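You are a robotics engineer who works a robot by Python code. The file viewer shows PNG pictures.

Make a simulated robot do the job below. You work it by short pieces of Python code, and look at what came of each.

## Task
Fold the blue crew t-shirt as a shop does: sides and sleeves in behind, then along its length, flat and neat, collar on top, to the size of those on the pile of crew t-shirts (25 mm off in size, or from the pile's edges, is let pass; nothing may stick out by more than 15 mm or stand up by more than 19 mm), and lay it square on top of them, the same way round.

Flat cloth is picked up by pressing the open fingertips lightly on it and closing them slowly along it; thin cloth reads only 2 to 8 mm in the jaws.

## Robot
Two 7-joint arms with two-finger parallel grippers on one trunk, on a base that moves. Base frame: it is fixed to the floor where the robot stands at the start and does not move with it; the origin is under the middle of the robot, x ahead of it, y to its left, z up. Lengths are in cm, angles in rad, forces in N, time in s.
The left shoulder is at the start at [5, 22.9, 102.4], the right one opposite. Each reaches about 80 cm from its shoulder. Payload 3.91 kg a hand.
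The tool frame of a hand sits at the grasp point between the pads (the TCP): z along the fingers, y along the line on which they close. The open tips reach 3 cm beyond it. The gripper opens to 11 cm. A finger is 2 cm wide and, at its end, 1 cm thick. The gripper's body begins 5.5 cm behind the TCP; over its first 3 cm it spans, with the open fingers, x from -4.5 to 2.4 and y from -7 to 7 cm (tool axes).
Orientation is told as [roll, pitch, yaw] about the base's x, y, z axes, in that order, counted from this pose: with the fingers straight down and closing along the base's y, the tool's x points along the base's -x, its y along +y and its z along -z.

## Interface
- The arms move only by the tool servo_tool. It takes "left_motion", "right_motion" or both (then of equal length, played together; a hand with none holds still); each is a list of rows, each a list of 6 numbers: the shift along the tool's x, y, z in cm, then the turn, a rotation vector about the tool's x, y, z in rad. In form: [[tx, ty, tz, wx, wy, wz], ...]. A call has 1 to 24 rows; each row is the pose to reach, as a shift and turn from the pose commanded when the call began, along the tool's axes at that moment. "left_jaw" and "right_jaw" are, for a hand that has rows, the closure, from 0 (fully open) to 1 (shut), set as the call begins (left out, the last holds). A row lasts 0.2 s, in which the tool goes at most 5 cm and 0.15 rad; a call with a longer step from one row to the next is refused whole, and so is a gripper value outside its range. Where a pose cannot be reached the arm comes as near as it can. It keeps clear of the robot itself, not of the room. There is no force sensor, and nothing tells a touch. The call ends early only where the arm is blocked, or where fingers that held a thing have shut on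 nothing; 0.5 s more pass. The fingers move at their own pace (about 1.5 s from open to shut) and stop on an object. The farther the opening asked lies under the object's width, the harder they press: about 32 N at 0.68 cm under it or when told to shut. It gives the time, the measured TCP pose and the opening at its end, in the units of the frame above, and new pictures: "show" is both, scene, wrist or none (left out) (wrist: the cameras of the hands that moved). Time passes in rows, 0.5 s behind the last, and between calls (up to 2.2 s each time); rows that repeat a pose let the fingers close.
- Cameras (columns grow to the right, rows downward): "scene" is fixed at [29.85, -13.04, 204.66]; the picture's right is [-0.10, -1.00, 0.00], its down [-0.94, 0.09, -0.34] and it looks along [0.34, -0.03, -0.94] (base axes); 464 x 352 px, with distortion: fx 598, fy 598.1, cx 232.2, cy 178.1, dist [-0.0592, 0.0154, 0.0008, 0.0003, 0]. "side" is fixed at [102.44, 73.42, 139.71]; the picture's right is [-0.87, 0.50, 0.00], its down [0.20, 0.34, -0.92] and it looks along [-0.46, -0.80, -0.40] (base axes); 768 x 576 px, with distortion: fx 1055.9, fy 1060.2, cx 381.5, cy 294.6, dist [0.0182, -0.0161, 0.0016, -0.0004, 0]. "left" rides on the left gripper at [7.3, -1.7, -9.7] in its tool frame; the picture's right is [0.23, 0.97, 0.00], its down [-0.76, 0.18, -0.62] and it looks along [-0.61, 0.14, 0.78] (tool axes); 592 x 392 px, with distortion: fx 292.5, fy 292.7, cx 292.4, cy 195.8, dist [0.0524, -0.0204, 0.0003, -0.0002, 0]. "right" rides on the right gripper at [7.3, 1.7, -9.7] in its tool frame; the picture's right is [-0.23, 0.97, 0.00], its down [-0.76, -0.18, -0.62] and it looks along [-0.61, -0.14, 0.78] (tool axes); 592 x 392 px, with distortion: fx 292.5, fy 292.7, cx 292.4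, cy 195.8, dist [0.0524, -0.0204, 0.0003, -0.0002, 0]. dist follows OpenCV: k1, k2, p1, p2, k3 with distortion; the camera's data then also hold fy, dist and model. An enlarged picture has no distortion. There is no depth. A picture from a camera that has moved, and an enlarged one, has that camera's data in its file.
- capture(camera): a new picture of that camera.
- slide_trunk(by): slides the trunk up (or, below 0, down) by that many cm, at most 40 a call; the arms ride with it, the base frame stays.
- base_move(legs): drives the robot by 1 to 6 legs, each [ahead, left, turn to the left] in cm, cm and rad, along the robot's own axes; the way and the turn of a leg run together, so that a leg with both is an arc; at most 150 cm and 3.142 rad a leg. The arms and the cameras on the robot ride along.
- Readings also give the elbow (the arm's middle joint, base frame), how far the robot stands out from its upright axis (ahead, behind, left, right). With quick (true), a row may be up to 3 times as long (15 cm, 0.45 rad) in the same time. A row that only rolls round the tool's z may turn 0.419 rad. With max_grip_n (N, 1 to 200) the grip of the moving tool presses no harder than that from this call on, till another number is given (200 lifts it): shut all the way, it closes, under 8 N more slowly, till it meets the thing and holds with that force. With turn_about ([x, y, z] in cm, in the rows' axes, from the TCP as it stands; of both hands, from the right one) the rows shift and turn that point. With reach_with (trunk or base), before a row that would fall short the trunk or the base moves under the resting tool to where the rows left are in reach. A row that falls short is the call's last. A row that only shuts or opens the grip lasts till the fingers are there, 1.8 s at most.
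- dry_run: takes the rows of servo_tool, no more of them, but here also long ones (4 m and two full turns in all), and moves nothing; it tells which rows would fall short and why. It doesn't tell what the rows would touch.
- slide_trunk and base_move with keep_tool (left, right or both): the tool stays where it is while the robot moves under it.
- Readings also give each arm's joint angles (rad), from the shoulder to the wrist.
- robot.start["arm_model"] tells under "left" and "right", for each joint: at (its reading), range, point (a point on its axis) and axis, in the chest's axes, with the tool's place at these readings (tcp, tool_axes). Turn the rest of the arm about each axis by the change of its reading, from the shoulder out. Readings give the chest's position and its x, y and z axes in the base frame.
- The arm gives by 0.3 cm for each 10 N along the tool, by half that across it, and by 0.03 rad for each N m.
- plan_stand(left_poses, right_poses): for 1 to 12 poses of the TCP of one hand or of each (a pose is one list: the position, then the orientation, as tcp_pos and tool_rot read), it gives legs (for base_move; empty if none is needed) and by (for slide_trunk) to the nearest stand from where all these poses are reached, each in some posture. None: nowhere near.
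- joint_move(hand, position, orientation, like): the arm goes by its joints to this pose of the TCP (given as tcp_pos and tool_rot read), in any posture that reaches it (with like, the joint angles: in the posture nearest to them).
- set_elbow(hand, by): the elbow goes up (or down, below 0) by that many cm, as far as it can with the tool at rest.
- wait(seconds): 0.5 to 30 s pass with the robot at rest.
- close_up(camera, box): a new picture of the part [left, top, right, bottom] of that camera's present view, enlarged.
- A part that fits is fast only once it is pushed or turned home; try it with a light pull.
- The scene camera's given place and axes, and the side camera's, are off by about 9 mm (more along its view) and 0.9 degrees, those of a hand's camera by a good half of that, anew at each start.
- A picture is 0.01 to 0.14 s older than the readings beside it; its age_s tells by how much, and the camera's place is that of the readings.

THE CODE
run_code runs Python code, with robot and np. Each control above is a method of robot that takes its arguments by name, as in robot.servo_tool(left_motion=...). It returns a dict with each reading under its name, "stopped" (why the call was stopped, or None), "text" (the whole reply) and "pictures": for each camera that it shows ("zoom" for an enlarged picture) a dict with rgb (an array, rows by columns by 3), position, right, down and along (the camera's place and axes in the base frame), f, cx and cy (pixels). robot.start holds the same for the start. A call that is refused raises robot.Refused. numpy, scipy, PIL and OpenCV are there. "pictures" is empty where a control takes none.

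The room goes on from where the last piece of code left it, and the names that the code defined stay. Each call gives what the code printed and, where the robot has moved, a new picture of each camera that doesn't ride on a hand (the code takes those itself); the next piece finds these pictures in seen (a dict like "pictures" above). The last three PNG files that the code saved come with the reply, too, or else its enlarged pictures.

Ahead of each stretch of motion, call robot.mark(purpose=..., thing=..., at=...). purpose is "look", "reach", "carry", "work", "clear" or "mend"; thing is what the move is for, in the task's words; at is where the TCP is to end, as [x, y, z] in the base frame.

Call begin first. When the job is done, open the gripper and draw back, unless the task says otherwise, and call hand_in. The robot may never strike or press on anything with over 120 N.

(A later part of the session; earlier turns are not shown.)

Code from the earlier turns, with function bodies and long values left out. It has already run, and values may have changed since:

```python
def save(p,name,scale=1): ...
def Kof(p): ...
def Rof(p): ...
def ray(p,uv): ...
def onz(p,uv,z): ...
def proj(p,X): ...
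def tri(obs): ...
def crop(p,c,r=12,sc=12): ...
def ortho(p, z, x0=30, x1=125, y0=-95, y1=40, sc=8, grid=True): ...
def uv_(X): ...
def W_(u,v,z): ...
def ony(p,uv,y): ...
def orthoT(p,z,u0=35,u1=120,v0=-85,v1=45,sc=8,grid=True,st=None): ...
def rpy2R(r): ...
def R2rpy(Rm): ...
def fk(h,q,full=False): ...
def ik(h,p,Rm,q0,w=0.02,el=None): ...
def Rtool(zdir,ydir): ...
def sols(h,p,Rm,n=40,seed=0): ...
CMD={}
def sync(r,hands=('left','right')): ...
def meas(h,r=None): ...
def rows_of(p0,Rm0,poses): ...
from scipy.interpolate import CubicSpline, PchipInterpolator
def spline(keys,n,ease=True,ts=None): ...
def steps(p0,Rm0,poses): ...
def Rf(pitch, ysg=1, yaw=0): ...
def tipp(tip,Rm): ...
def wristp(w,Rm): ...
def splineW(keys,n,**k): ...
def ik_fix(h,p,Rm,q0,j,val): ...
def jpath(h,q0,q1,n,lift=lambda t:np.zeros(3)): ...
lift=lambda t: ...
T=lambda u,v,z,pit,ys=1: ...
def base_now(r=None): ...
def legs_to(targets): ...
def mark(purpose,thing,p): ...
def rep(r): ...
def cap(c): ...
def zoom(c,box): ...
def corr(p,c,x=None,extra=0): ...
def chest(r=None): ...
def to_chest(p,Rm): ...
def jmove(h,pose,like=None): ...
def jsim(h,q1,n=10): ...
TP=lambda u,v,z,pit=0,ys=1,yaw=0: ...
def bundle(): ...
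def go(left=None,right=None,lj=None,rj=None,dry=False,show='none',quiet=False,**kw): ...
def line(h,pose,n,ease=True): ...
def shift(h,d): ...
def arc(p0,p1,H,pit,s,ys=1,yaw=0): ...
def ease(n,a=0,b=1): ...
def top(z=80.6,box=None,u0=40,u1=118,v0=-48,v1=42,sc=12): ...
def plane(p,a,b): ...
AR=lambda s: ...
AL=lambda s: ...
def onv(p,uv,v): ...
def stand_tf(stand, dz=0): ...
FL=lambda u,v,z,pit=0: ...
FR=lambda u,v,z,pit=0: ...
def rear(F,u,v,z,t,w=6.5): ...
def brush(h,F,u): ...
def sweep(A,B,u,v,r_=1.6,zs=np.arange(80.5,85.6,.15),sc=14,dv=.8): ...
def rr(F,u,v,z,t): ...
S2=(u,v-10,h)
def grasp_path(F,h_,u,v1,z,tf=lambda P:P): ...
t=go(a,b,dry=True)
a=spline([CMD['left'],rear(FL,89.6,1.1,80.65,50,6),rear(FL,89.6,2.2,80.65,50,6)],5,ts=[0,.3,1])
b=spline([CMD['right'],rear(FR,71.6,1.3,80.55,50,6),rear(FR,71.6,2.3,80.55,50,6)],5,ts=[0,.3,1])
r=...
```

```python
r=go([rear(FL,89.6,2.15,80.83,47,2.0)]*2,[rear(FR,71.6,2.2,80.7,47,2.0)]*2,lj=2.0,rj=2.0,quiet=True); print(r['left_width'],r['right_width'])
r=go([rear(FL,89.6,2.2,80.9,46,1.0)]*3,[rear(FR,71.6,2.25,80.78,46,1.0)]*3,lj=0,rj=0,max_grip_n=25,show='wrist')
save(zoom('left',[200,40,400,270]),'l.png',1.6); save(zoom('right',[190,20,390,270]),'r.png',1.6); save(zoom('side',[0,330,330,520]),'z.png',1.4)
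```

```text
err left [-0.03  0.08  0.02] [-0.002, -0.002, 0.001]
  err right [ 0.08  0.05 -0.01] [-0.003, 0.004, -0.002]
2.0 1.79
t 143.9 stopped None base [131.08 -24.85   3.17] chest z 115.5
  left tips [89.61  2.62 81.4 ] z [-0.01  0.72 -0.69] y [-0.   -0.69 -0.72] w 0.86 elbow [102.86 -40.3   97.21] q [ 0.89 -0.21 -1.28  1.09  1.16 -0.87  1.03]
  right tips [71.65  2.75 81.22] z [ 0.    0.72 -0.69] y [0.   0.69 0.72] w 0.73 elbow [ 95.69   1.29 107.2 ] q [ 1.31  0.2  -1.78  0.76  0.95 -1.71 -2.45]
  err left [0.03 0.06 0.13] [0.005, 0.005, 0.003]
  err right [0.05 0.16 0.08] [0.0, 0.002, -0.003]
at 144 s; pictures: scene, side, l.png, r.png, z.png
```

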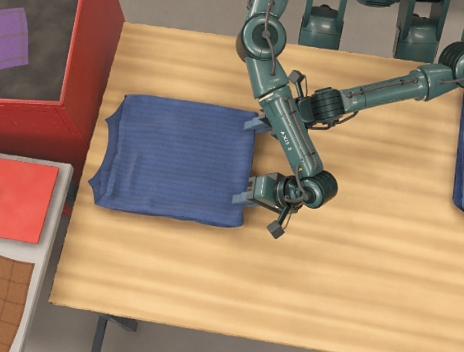

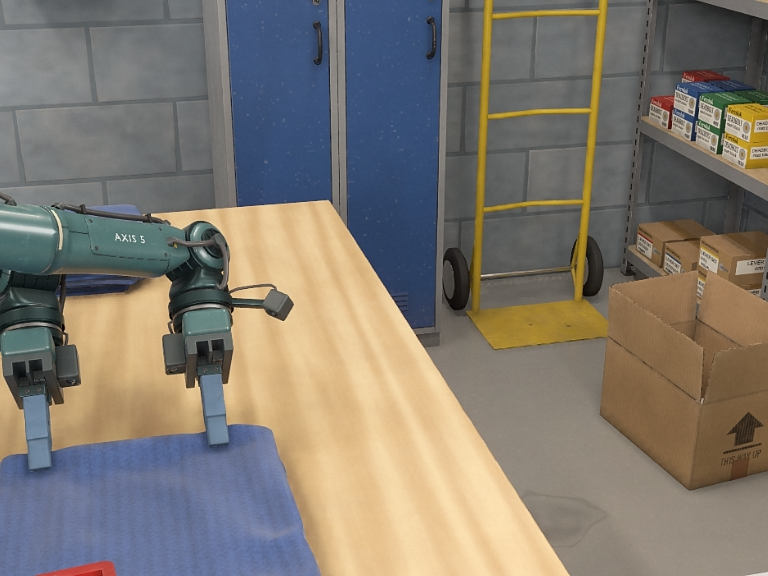

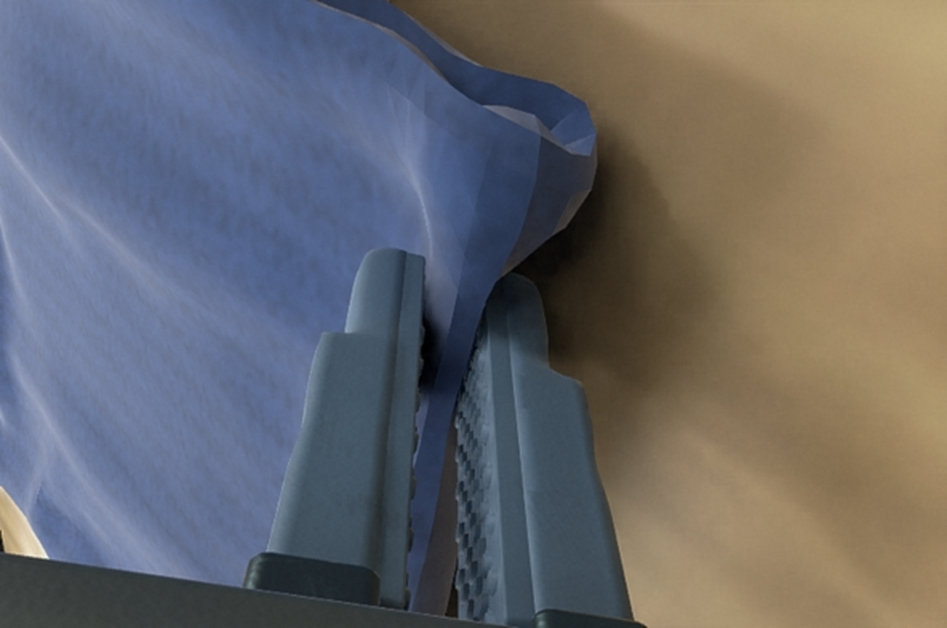

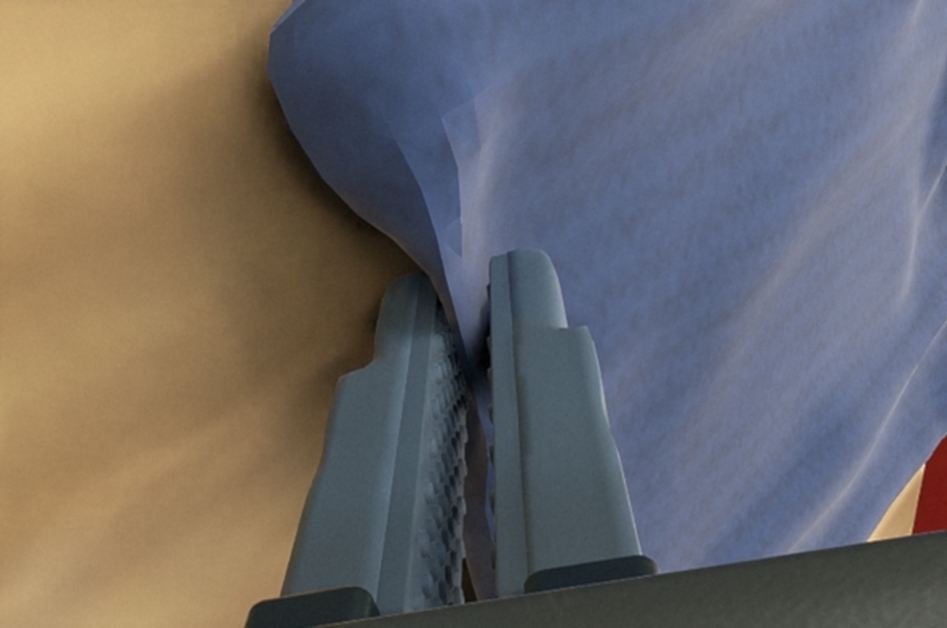

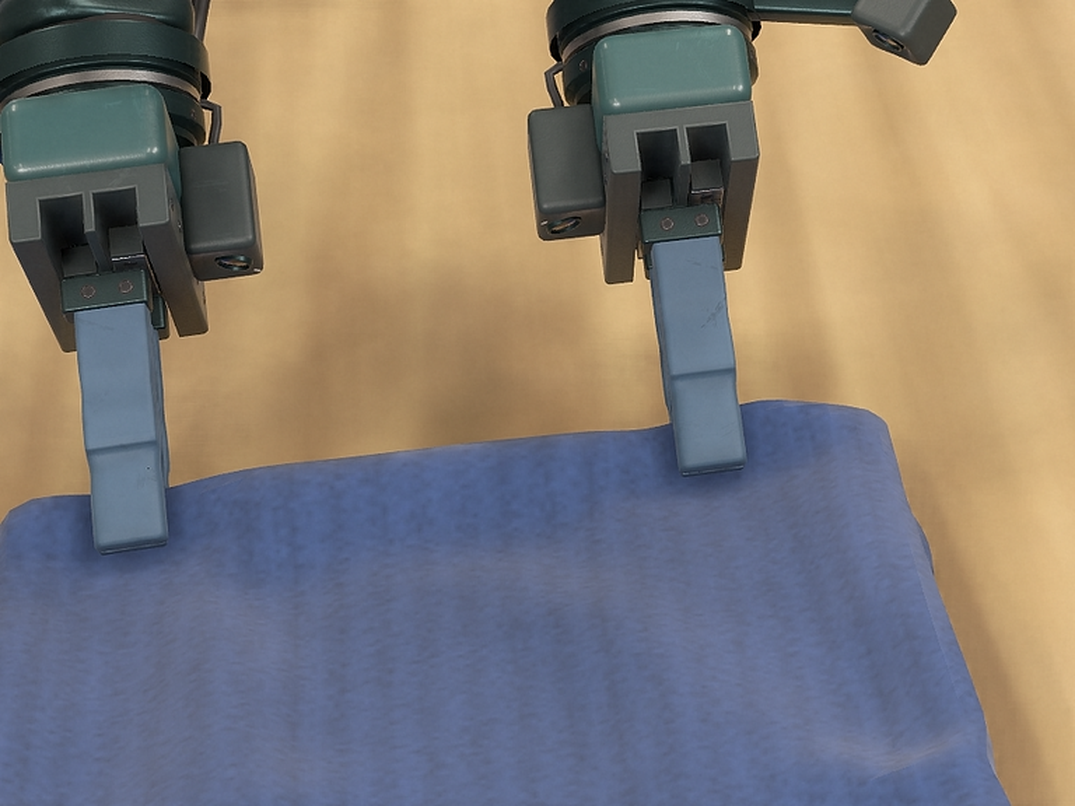

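```python
def liftp(h,F,u,du=0): return spline([CMD[h],F(u,2.8,87,43),F(u+du*.4,0,97,30),F(u+du,-5.5,108,12)],20)
a=liftp('left',FL,89.6,0); b=liftp('right',FR,71.62,0)
t=go(a,b,dry=True)
if 'every' in t:
    mark('carry','folded blue crew t-shirt',[107,-60,87])
    r=go(a,b,show='wrist'); save(r['pictures']['left'],'l.png',1.2); save(r['pictures']['right'],'r.png',1.2)
```

```text
every row is in reach {'left': array([1.74, 0.04]), 'right': array([1.75, 0.04])}
t 148.4 stopped None base [131.08 -24.85   3.17] chest z 115.3
  left tips [ 89.64  -5.36 107.98] z [ 0.01  0.21 -0.98] y [-0.   -0.98 -0.21] w 0.73 elbow [ 98.03 -37.06 119.6 ] q [ 1.7  -0.33 -1.2   1.03  1.56 -1.71  1.35]
  right tips [ 71.7   -5.34 108.02] z [ 0.    0.2  -0.98] y [-0.    0.98  0.2 ] w 0.65 elbow [ 96.59   5.85 123.38] q [ 1.85  0.35 -1.62  0.95  1.58 -1.89 -2.56]
  err left [ 0.02  0.14 -0.01] [-0.001, -0.006, -0.002]
  err right [0.08 0.17 0.03] [-0.003, -0.002, 0.003]
at 149 s; pictures: scene, side, l.png, r.png
```

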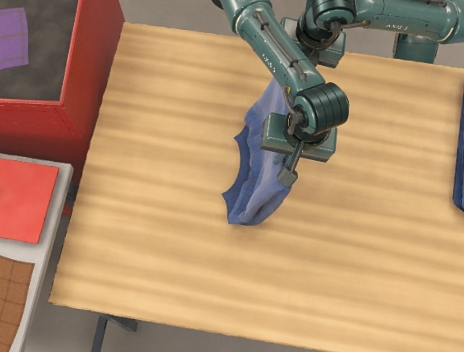

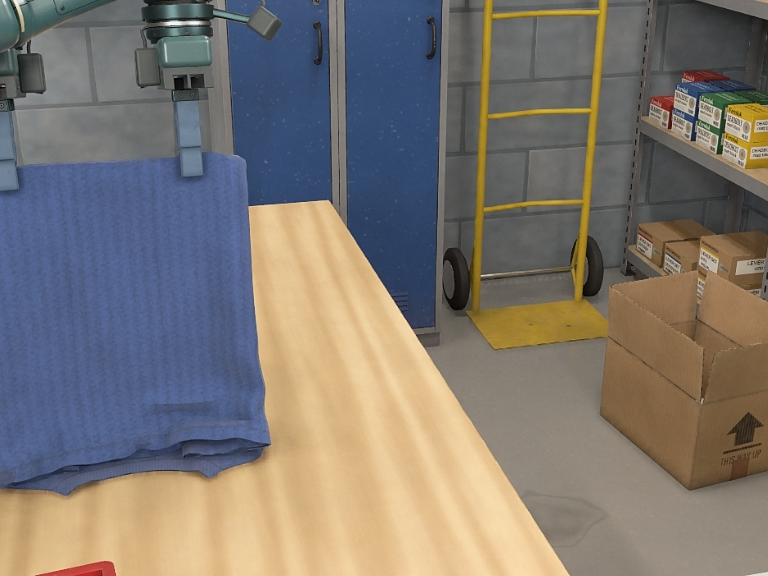

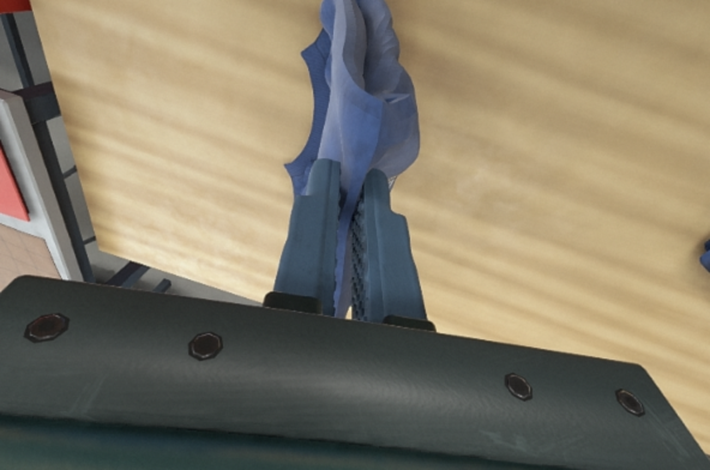

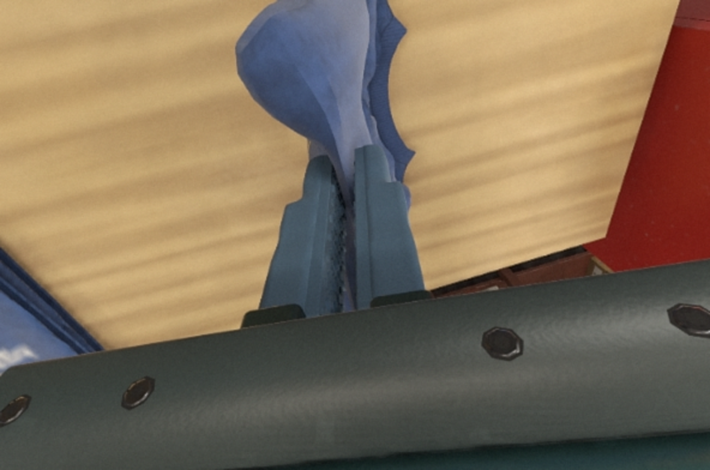

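```python
r=robot.slide_trunk(by=11); sync(r); rep(r)
save(zoom('side',[0,20,400,480]),'z.png',1.4)
def pair(c,yaw,pit,half=8.99):
    # c: midpoint of the fingertips; yaw 90 = as grasped, 0 = hem side toward +u ; pit>0 points the fingers to the hem side
    d=np.array([np.sin(np.radians(yaw)),-np.cos(np.radians(yaw)),0]); c=np.array(c,float)
    return TP(*(c+half*d),pit,-1,yaw),TP(*(c-half*d),pit,1,yaw)
c0=(CMD['left'][0]+3*CMD['left'][1][:,2]+CMD['right'][0]+3*CMD['right'][1][:,2])/2; print(c0)
def pairpath(keys,n,ease_=True):
    K=np.array([np.r_[k[0],k[1],k[2]] for k in keys],float)
    d=np.r_[0,np.cumsum([max(np.linalg.norm(K[i+1,:3]-K[i,:3])/5,np.radians(np.hypot(*(K[i+1,3:]-K[i,3:])))/.15) for i in range(len(K)-1)])]
    t=ease(n) if ease_ else np.arange(1,n+1)/n
    Y=PchipInterpolator(d/d[-1],K)(np.clip(t,0,1)); P=[pair(y[:3],y[3],y[4]) for y in Y]
    return [p[0] for p in P],[p[1] for p in P]
u,v,h=base_now()
a,b=pairpath([(c0,90,12),([80,-15,119],45,-8),([76,v+.5,119.5],0,-30)],20)
t=go(a,b,dry=True)
```

```text
t 150.9 stopped None base [131.08 -24.85   3.17] chest z 126.42
  left tips [ 89.53  -5.35 118.88] z [ 0.01  0.21 -0.98] y [-0.   -0.98 -0.21] w 0.73 elbow [ 97.93 -37.06 130.61] q [ 1.69 -0.33 -1.21  1.03  1.55 -1.71  1.35]
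  right tips [ 71.63  -5.3  118.84] z [ 0.    0.21 -0.98] y [-0.    0.98  0.21] w 0.65 elbow [ 96.54   5.86 134.41] q [ 1.84  0.35 -1.62  0.95  1.58 -1.88 -2.56]
[ 80.58  -5.32 118.86]
every row is in reach {'left': array([1.83, 0.11]), 'right': array([0.86, 0.11])}
at 152 s; pictures: scene, side, z.png
```

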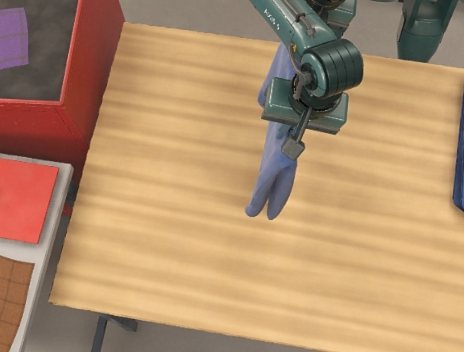

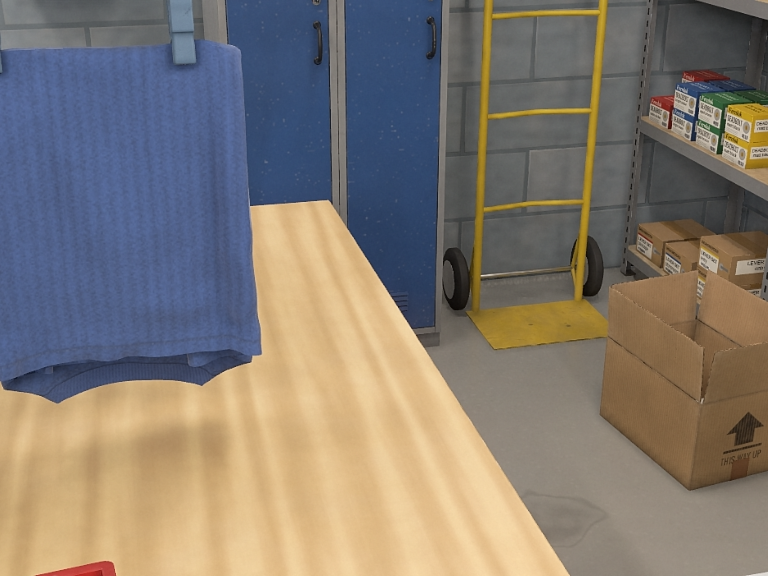

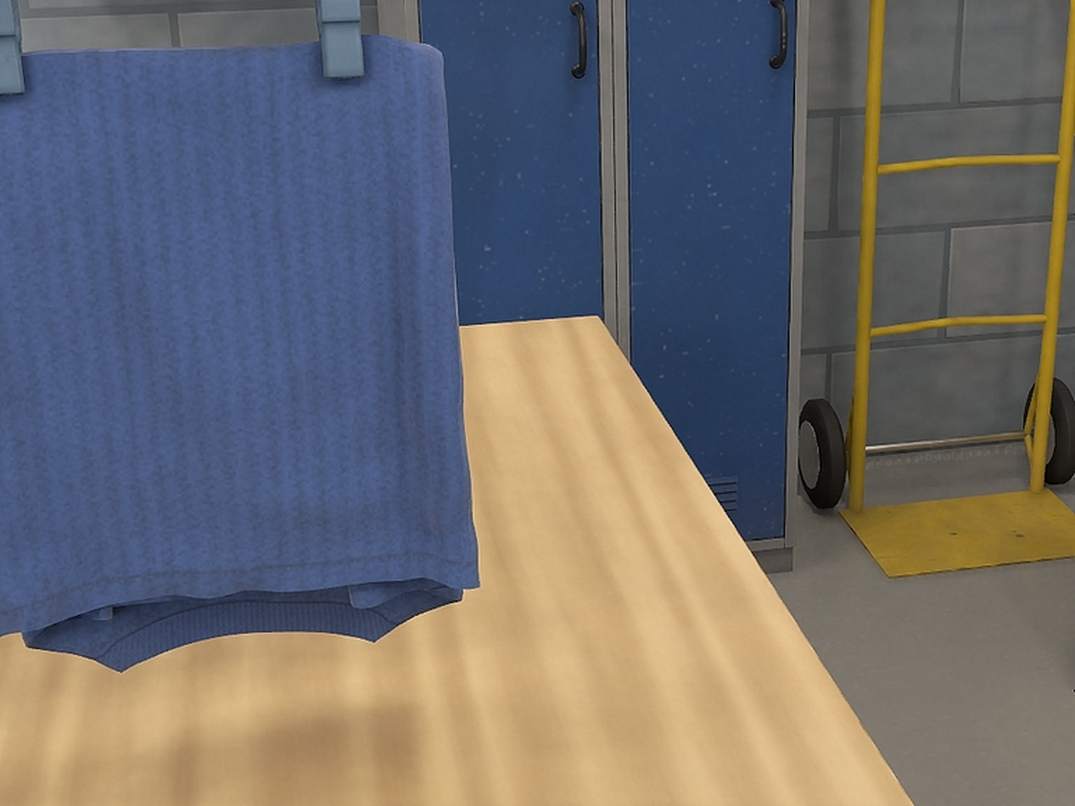

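```python
Zh=zoom('side',[0,20,400,480]); Q=corr(Zh,'side')
for v_ in (-5,-7): print(v_,[onv(Q,np.array(q)/1.4,v_)[[0,2]] for q in [(122,672),(375,642),(462,600),(30,650),(200,48),(420,45)]],'hem',onv(Q,np.array((478,587))/1.4,v_+2)[[0,2]])
S3=(144,-60.1,np.pi); tf=stand_tf(S3)
def tfc(c):
    p,Rm=tf((np.array(c,float),np.eye(3))); return p
yaw0=np.degrees(base_now()[2]-np.pi); print(yaw0)
a,b=pairpath([(c0,90,12),([76,-15,119.3],45,-15),(tfc([67,-60.1,119.3]),yaw0,-48)],22)
a2,b2=pairpath([(tfc([67,-60.1,119.3]),yaw0,-48),(tfc([80,-60.1,108]),yaw0,-45),(tfc([95,-60.1,95]),yaw0,-50),(tfc([107.5,-60.1,85.6]),yaw0,-60),(tfc([111,-60.1,87]),yaw0,-55)],12,False)
t=go(a[1::2]+a2,b[1::2]+b2,dry=True); t=go(a,b,dry=True)
```

```text
-5 [array([87.54, 85.74]), array([72.64, 85.5 ]), array([67.16, 87.6 ]), array([92.42, 87.97]), array([ 78.93, 121.88]), array([ 67.39, 121.36])] hem [66.39 89.36]
-7 [array([87.7 , 84.68]), array([72.51, 84.43]), array([66.92, 86.57]), array([92.68, 86.95]), array([ 78.92, 121.53]), array([ 67.16, 121.  ])] hem [66.13 88.34]
1.7161268240433931
every row is in reach {'left': array([6.25, 0.21]), 'right': array([5.28, 0.21])}
every row is in reach {'left': array([3.16, 0.1 ]), 'right': array([1.95, 0.1 ])}
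at 152 s; pictures: scene, side, 240_zoom.png
```

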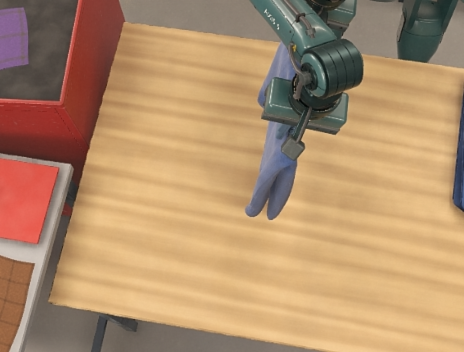

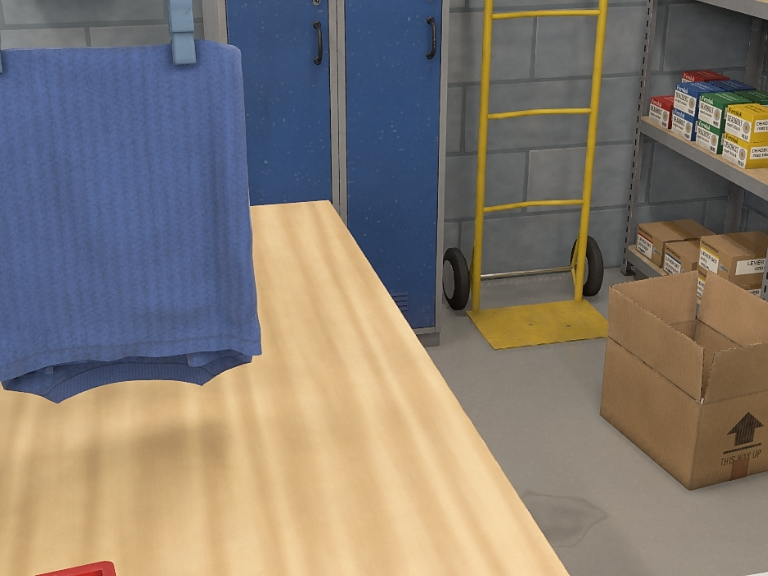

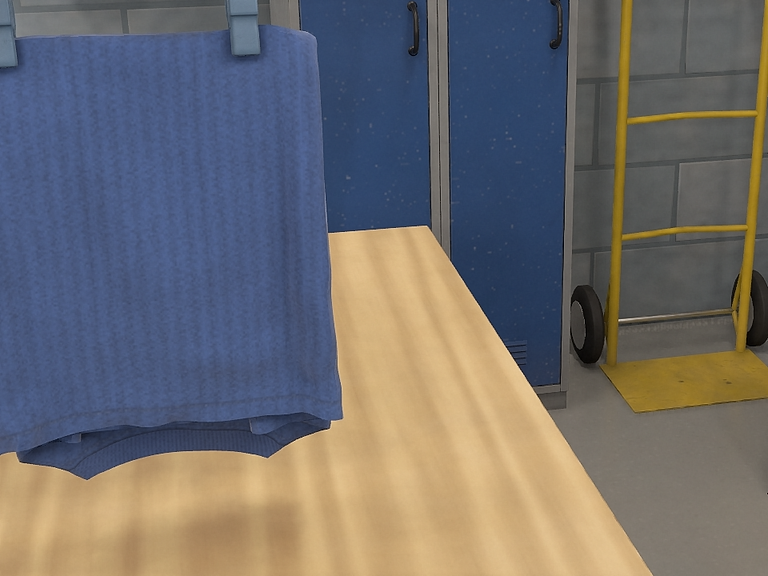

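```python
r=go(a,b)
r=robot.base_move(legs=legs_to([S3])); sync(r); rep(r)
Ld=cap('left');Rd=cap('right'); save(Ld,'l.png',1.3); save(Rd,'r.png',1.3); save(zoom('side',[0,0,400,330]),'z.png',1.4)
```

```text
t 156.8 stopped None base [131.08 -24.85   3.17] chest z 126.45
  left tips [ 54.53 -36.21 119.57] z [-0.74 -0.03 -0.67] y [-0.67 -0.02  0.75] w 0.68 elbow [ 96.34 -51.48 132.01] q [ 1.76  0.15 -1.69  0.81  1.19 -0.99 -0.76]
  right tips [ 53.92 -18.27 119.44] z [-0.74 -0.03 -0.67] y [ 0.67  0.02 -0.74] w 0.62 elbow [ 94.72  -0.53 130.71] q [ 1.71  0.15 -1.57  0.79  1.1  -1.03 -0.79]
  err left [ 0.15 -0.04  0.26] [-0.005, 0.003, 0.004]
  err right [ 0.07 -0.09  0.13] [-0.002, 0.002, 0.003]
t 160.8 stopped None base [144.51 -59.8    3.14] chest z 126.44
  left tips [ 67.49 -68.88 119.55] z [-0.75 -0.01 -0.67] y [-0.67  0.    0.75] w 0.68 elbow [108.89 -85.38 131.98] q [ 1.76  0.15 -1.69  0.81  1.19 -0.99 -0.75]
  right tips [ 67.39 -50.94 119.39] z [-0.74 -0.01 -0.67] y [ 0.67  0.   -0.74] w 0.62 elbow [108.69 -34.37 130.7 ] q [ 1.71  0.15 -1.57  0.8   1.1  -1.03 -0.79]
at 162 s; pictures: scene, side, l.png, r.png, z.png
```

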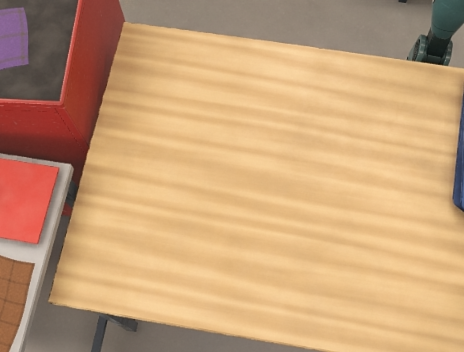

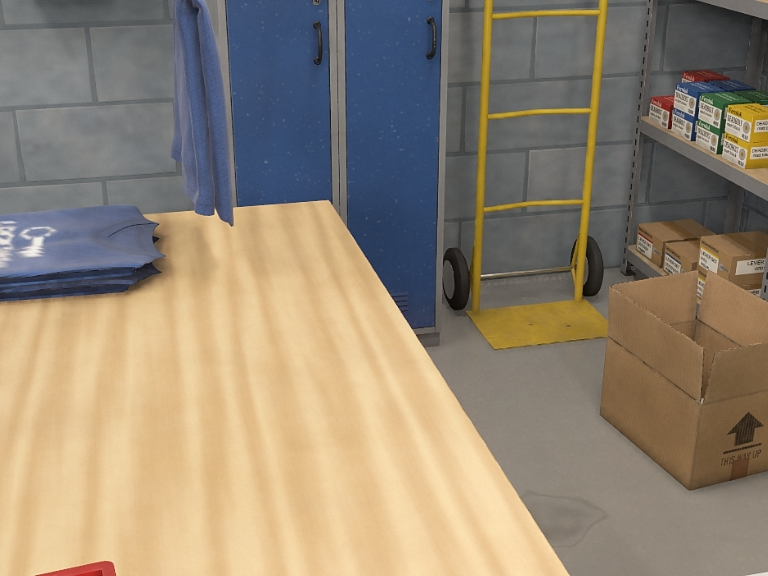

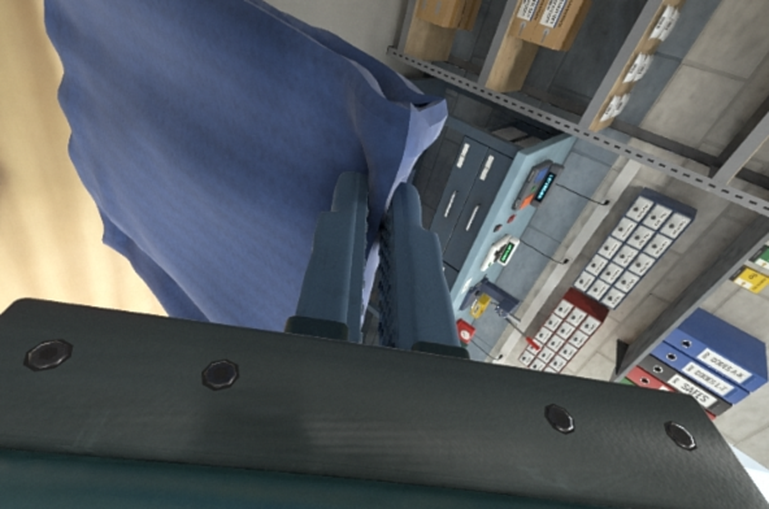

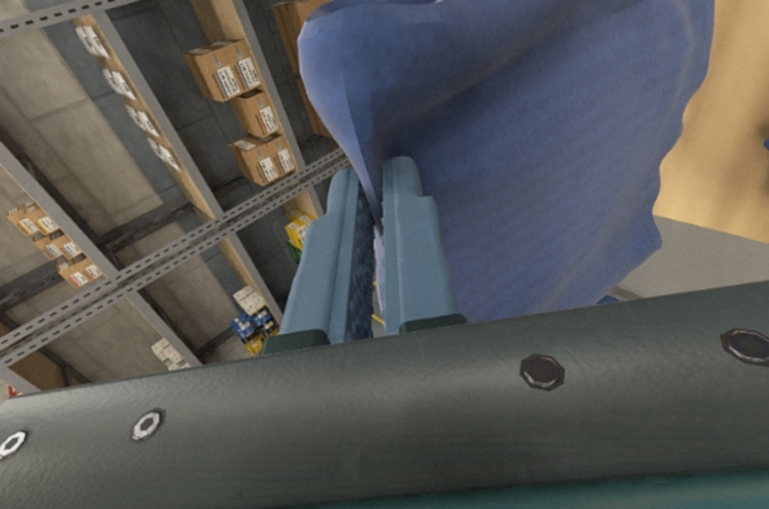

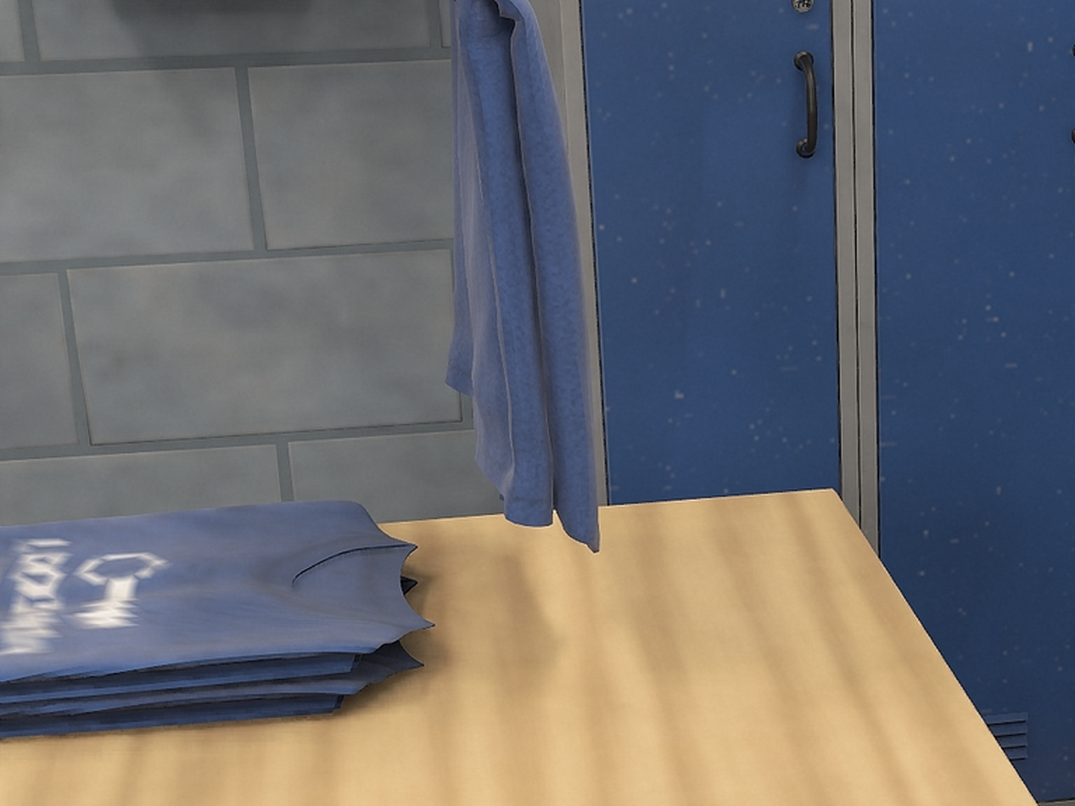

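```python
def cmid(): return (CMD['left'][0]+3*CMD['left'][1][:,2]+CMD['right'][0]+3*CMD['right'][1][:,2])/2
c0=cmid()
a,b=pairpath([(c0,0,-48),([73,-59.6,113.5],-.5,-45),([80,-59.7,106],-.9,-43),([92,-59.9,95.3],-.9,-46),([100,-60.0,89.5],-.9,-52)],24)
t=go(a,b,dry=True)
if 'every' in t:
    r=go(a,b,show='wrist'); Le=r['pictures']['left'];Re=r['pictures']['right']; save(Le,'l.png',1.5); save(Re,'r.png',1.5); save(zoom('side',[0,120,240,330]),'z.png',1.4)
```

```text
every row is in reach {'left': array([2.28, 0.02]), 'right': array([2.28, 0.02])}
t 166.8 stopped None base [144.52 -59.83   3.14] chest z 126.46
  left tips [ 99.96 -68.99  89.49] z [-0.79  0.01 -0.62] y [-0.62  0.01  0.79] w 0.68 elbow [113.08 -95.85 116.42] q [ 1.24  0.49 -2.11  2.06  0.05 -1.46  0.46]
  right tips [100.21 -51.14  89.56] z [-0.79  0.01 -0.62] y [ 0.62 -0.01 -0.79] w 0.62 elbow [113.91 -23.75 114.41] q [ 1.16  0.5  -2.01  2.05  0.04 -1.51  0.39]
  err left [ 0.1  -0.   -0.01] [0.002, 0.0, 0.001]
  err right [ 0.06 -0.13  0.07] [-0.0, -0.004, 0.0]
at 167 s; pictures: scene, side, l.png, r.png, z.png
```

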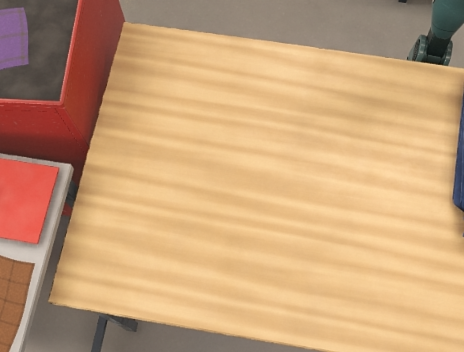

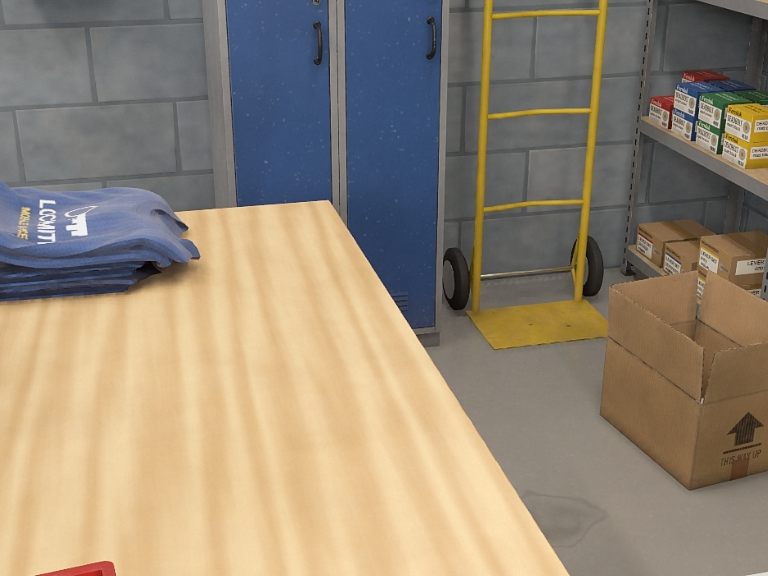

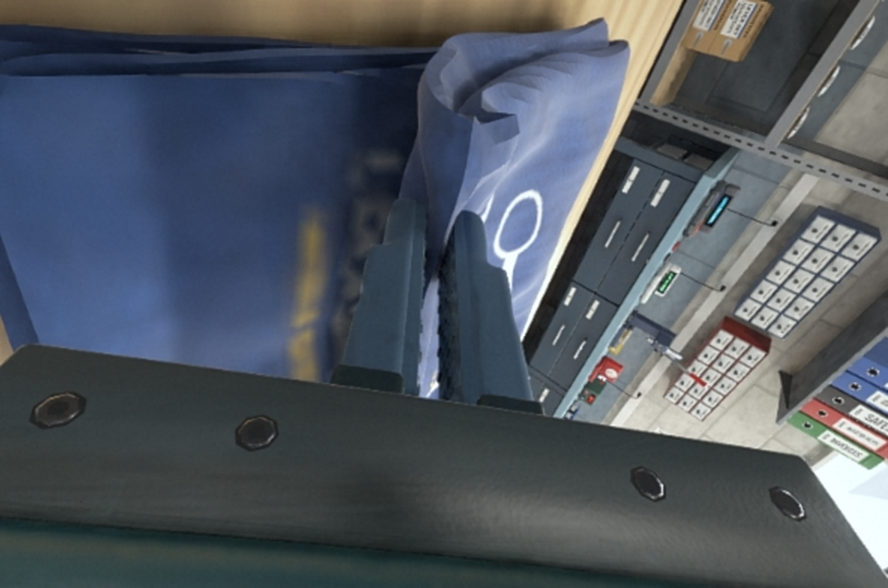

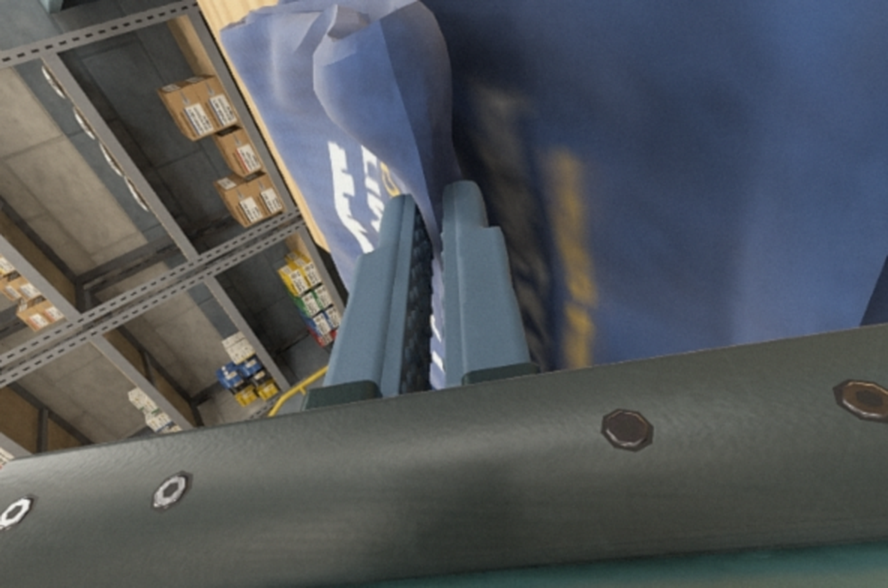

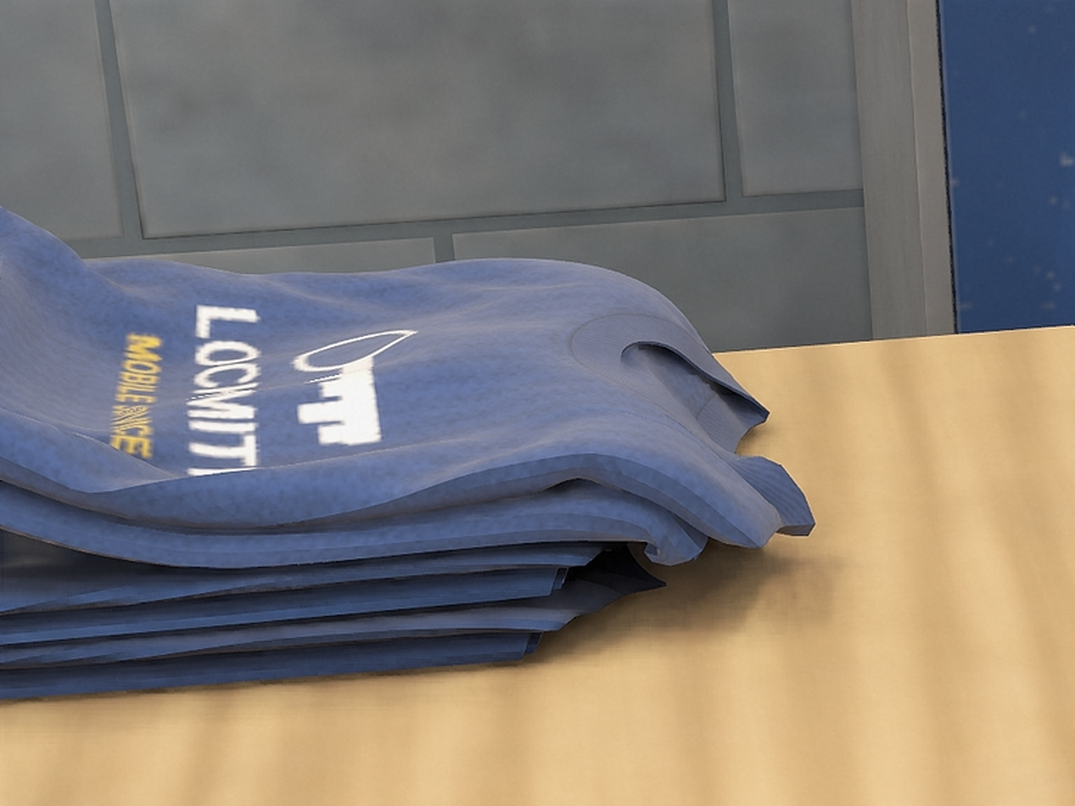

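```python
QL=corr(Le,'left');QR=corr(Re,'right')
for z in (83,83.8):
    print(z,'pile -v edge',[uv_(onz(QL,np.array(q)/1.5,z))[:2] for q in [(5,75),(150,74),(330,73)]],'far end L',[uv_(onz(QL,np.array(q)/1.5,z))[:2] for q in [(2,235),(35,338)]],'far end R',[uv_(onz(QR,np.array(q)/1.5,z))[:2] for q in [(885,262),(862,325)]])
print('low -v edge',[uv_(onz(QL,np.array(q)/1.5,80.6))[:2] for q in [(5,25),(200,35),(400,47)]])
print('shirt -v edge',[uv_(onz(QL,np.array(q)/1.5,z))[:2] for q,z in [((455,35),86),((550,30),84.5),((604,20),83),((628,42),84)]])
save(zoom('scene',[404,60,464,260]),'z1.png',2)
save(zoom('left',[240,0,440,180]),'z2.png',2)
save(zoom('right',[130,0,330,180]),'z3.png',2)
```

```text
83 pile -v edge [array([107.84, -71.98]), array([104.95, -71.88]), array([ 98.9 , -71.68])] far end L [array([108.99, -68.32]), array([109.29, -64.87])] far end R [array([109.34, -53.42]), array([109.45, -55.52])]
83.8 pile -v edge [array([108.02, -72.25]), array([105.31, -72.16]), array([ 99.63, -71.97])] far end L [array([109.1 , -68.82]), array([109.39, -65.58])] far end R [array([109.43, -52.87]), array([109.53, -54.85])]
low -v edge [array([106.96, -72.29]), array([102.18, -72.14]), array([ 92.46, -71.78])]
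shirt -v edge [array([ 96.02, -73.76]), array([ 85.16, -73.63]), array([ 73.47, -73.97]), array([ 69.05, -72.81])]
at 167 s; pictures: z1.png, z2.png, z3.png
```

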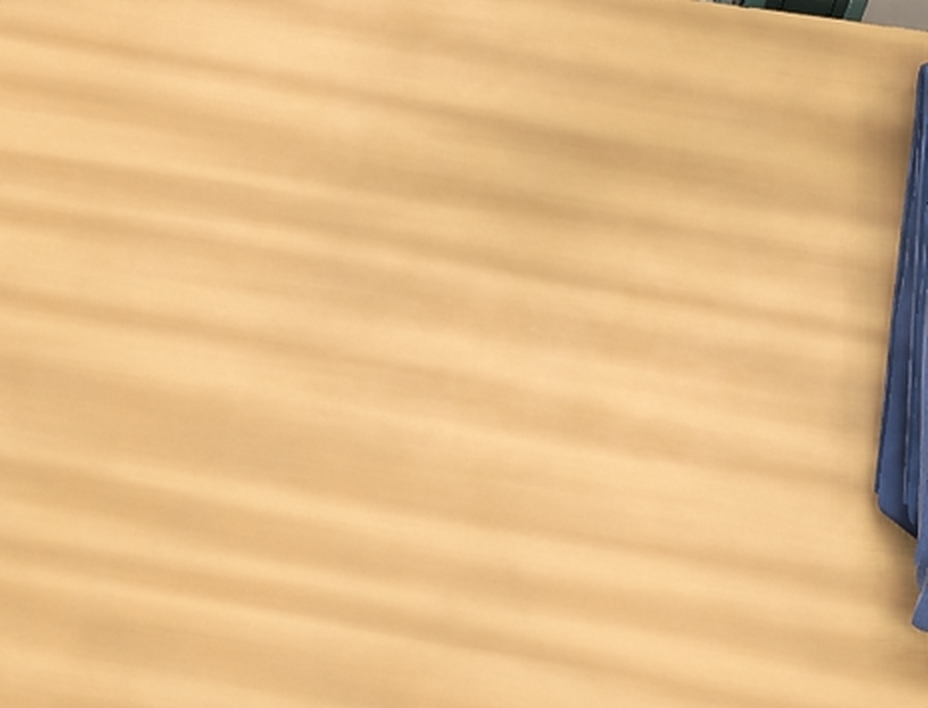

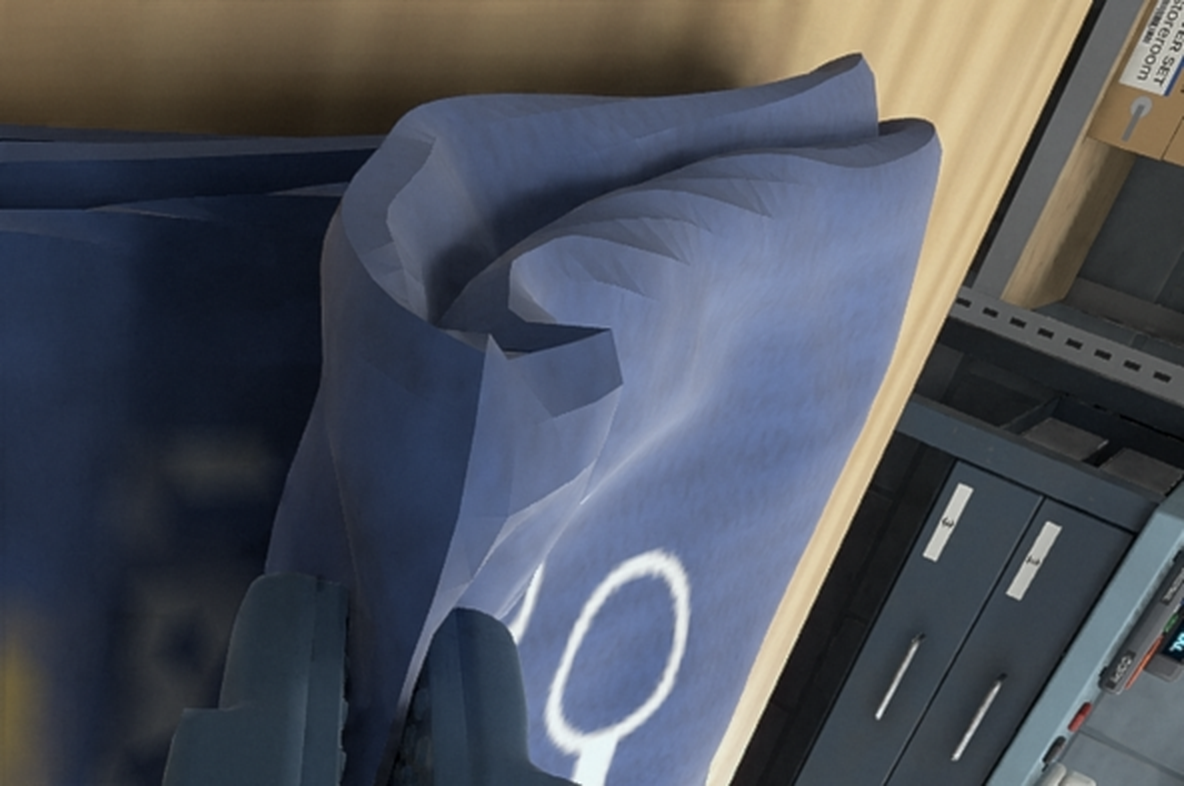

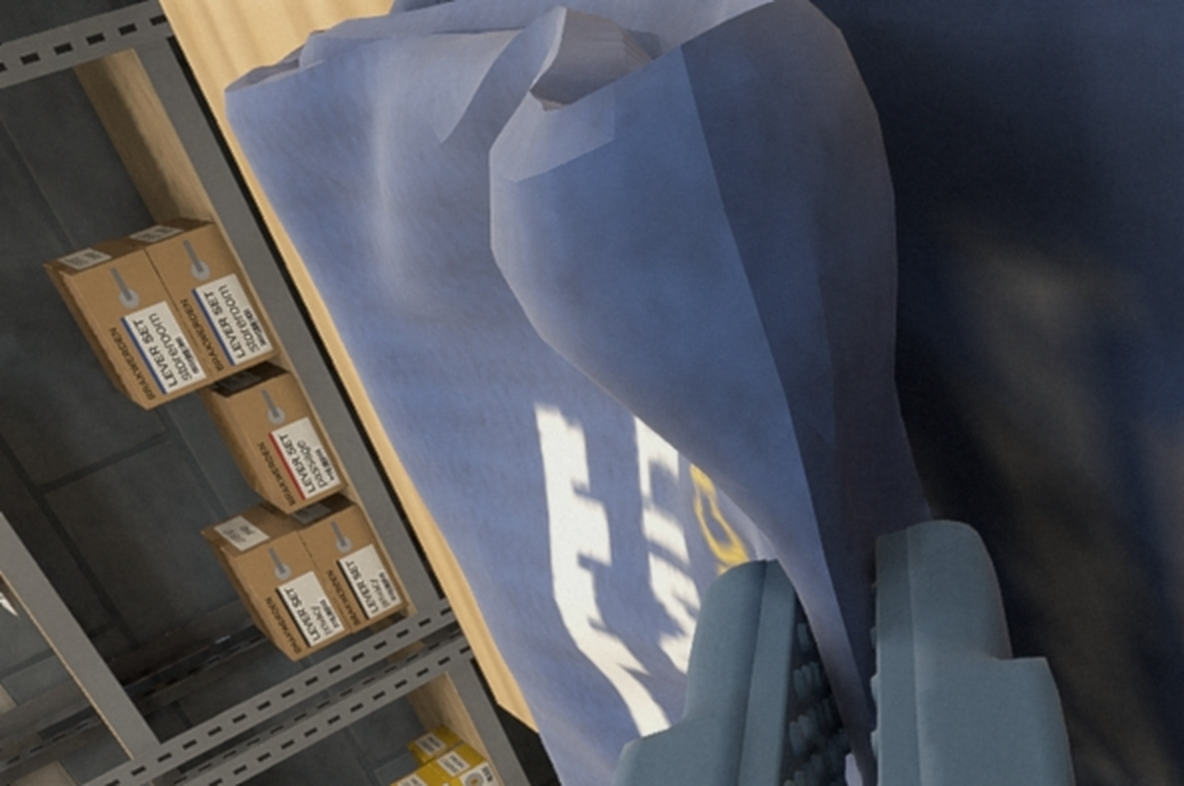

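```python
print(cmid())
pl=cap('left'); pr=cap('right')
save(pl,'l.png',2); save(pr,'r.png',2)
z=zoom('side',[0,120,240,330]); save(z,'z.png',1)
```

```text
[100.  -60.   89.5]
at 167 s; pictures: l.png, r.png, z.png
```

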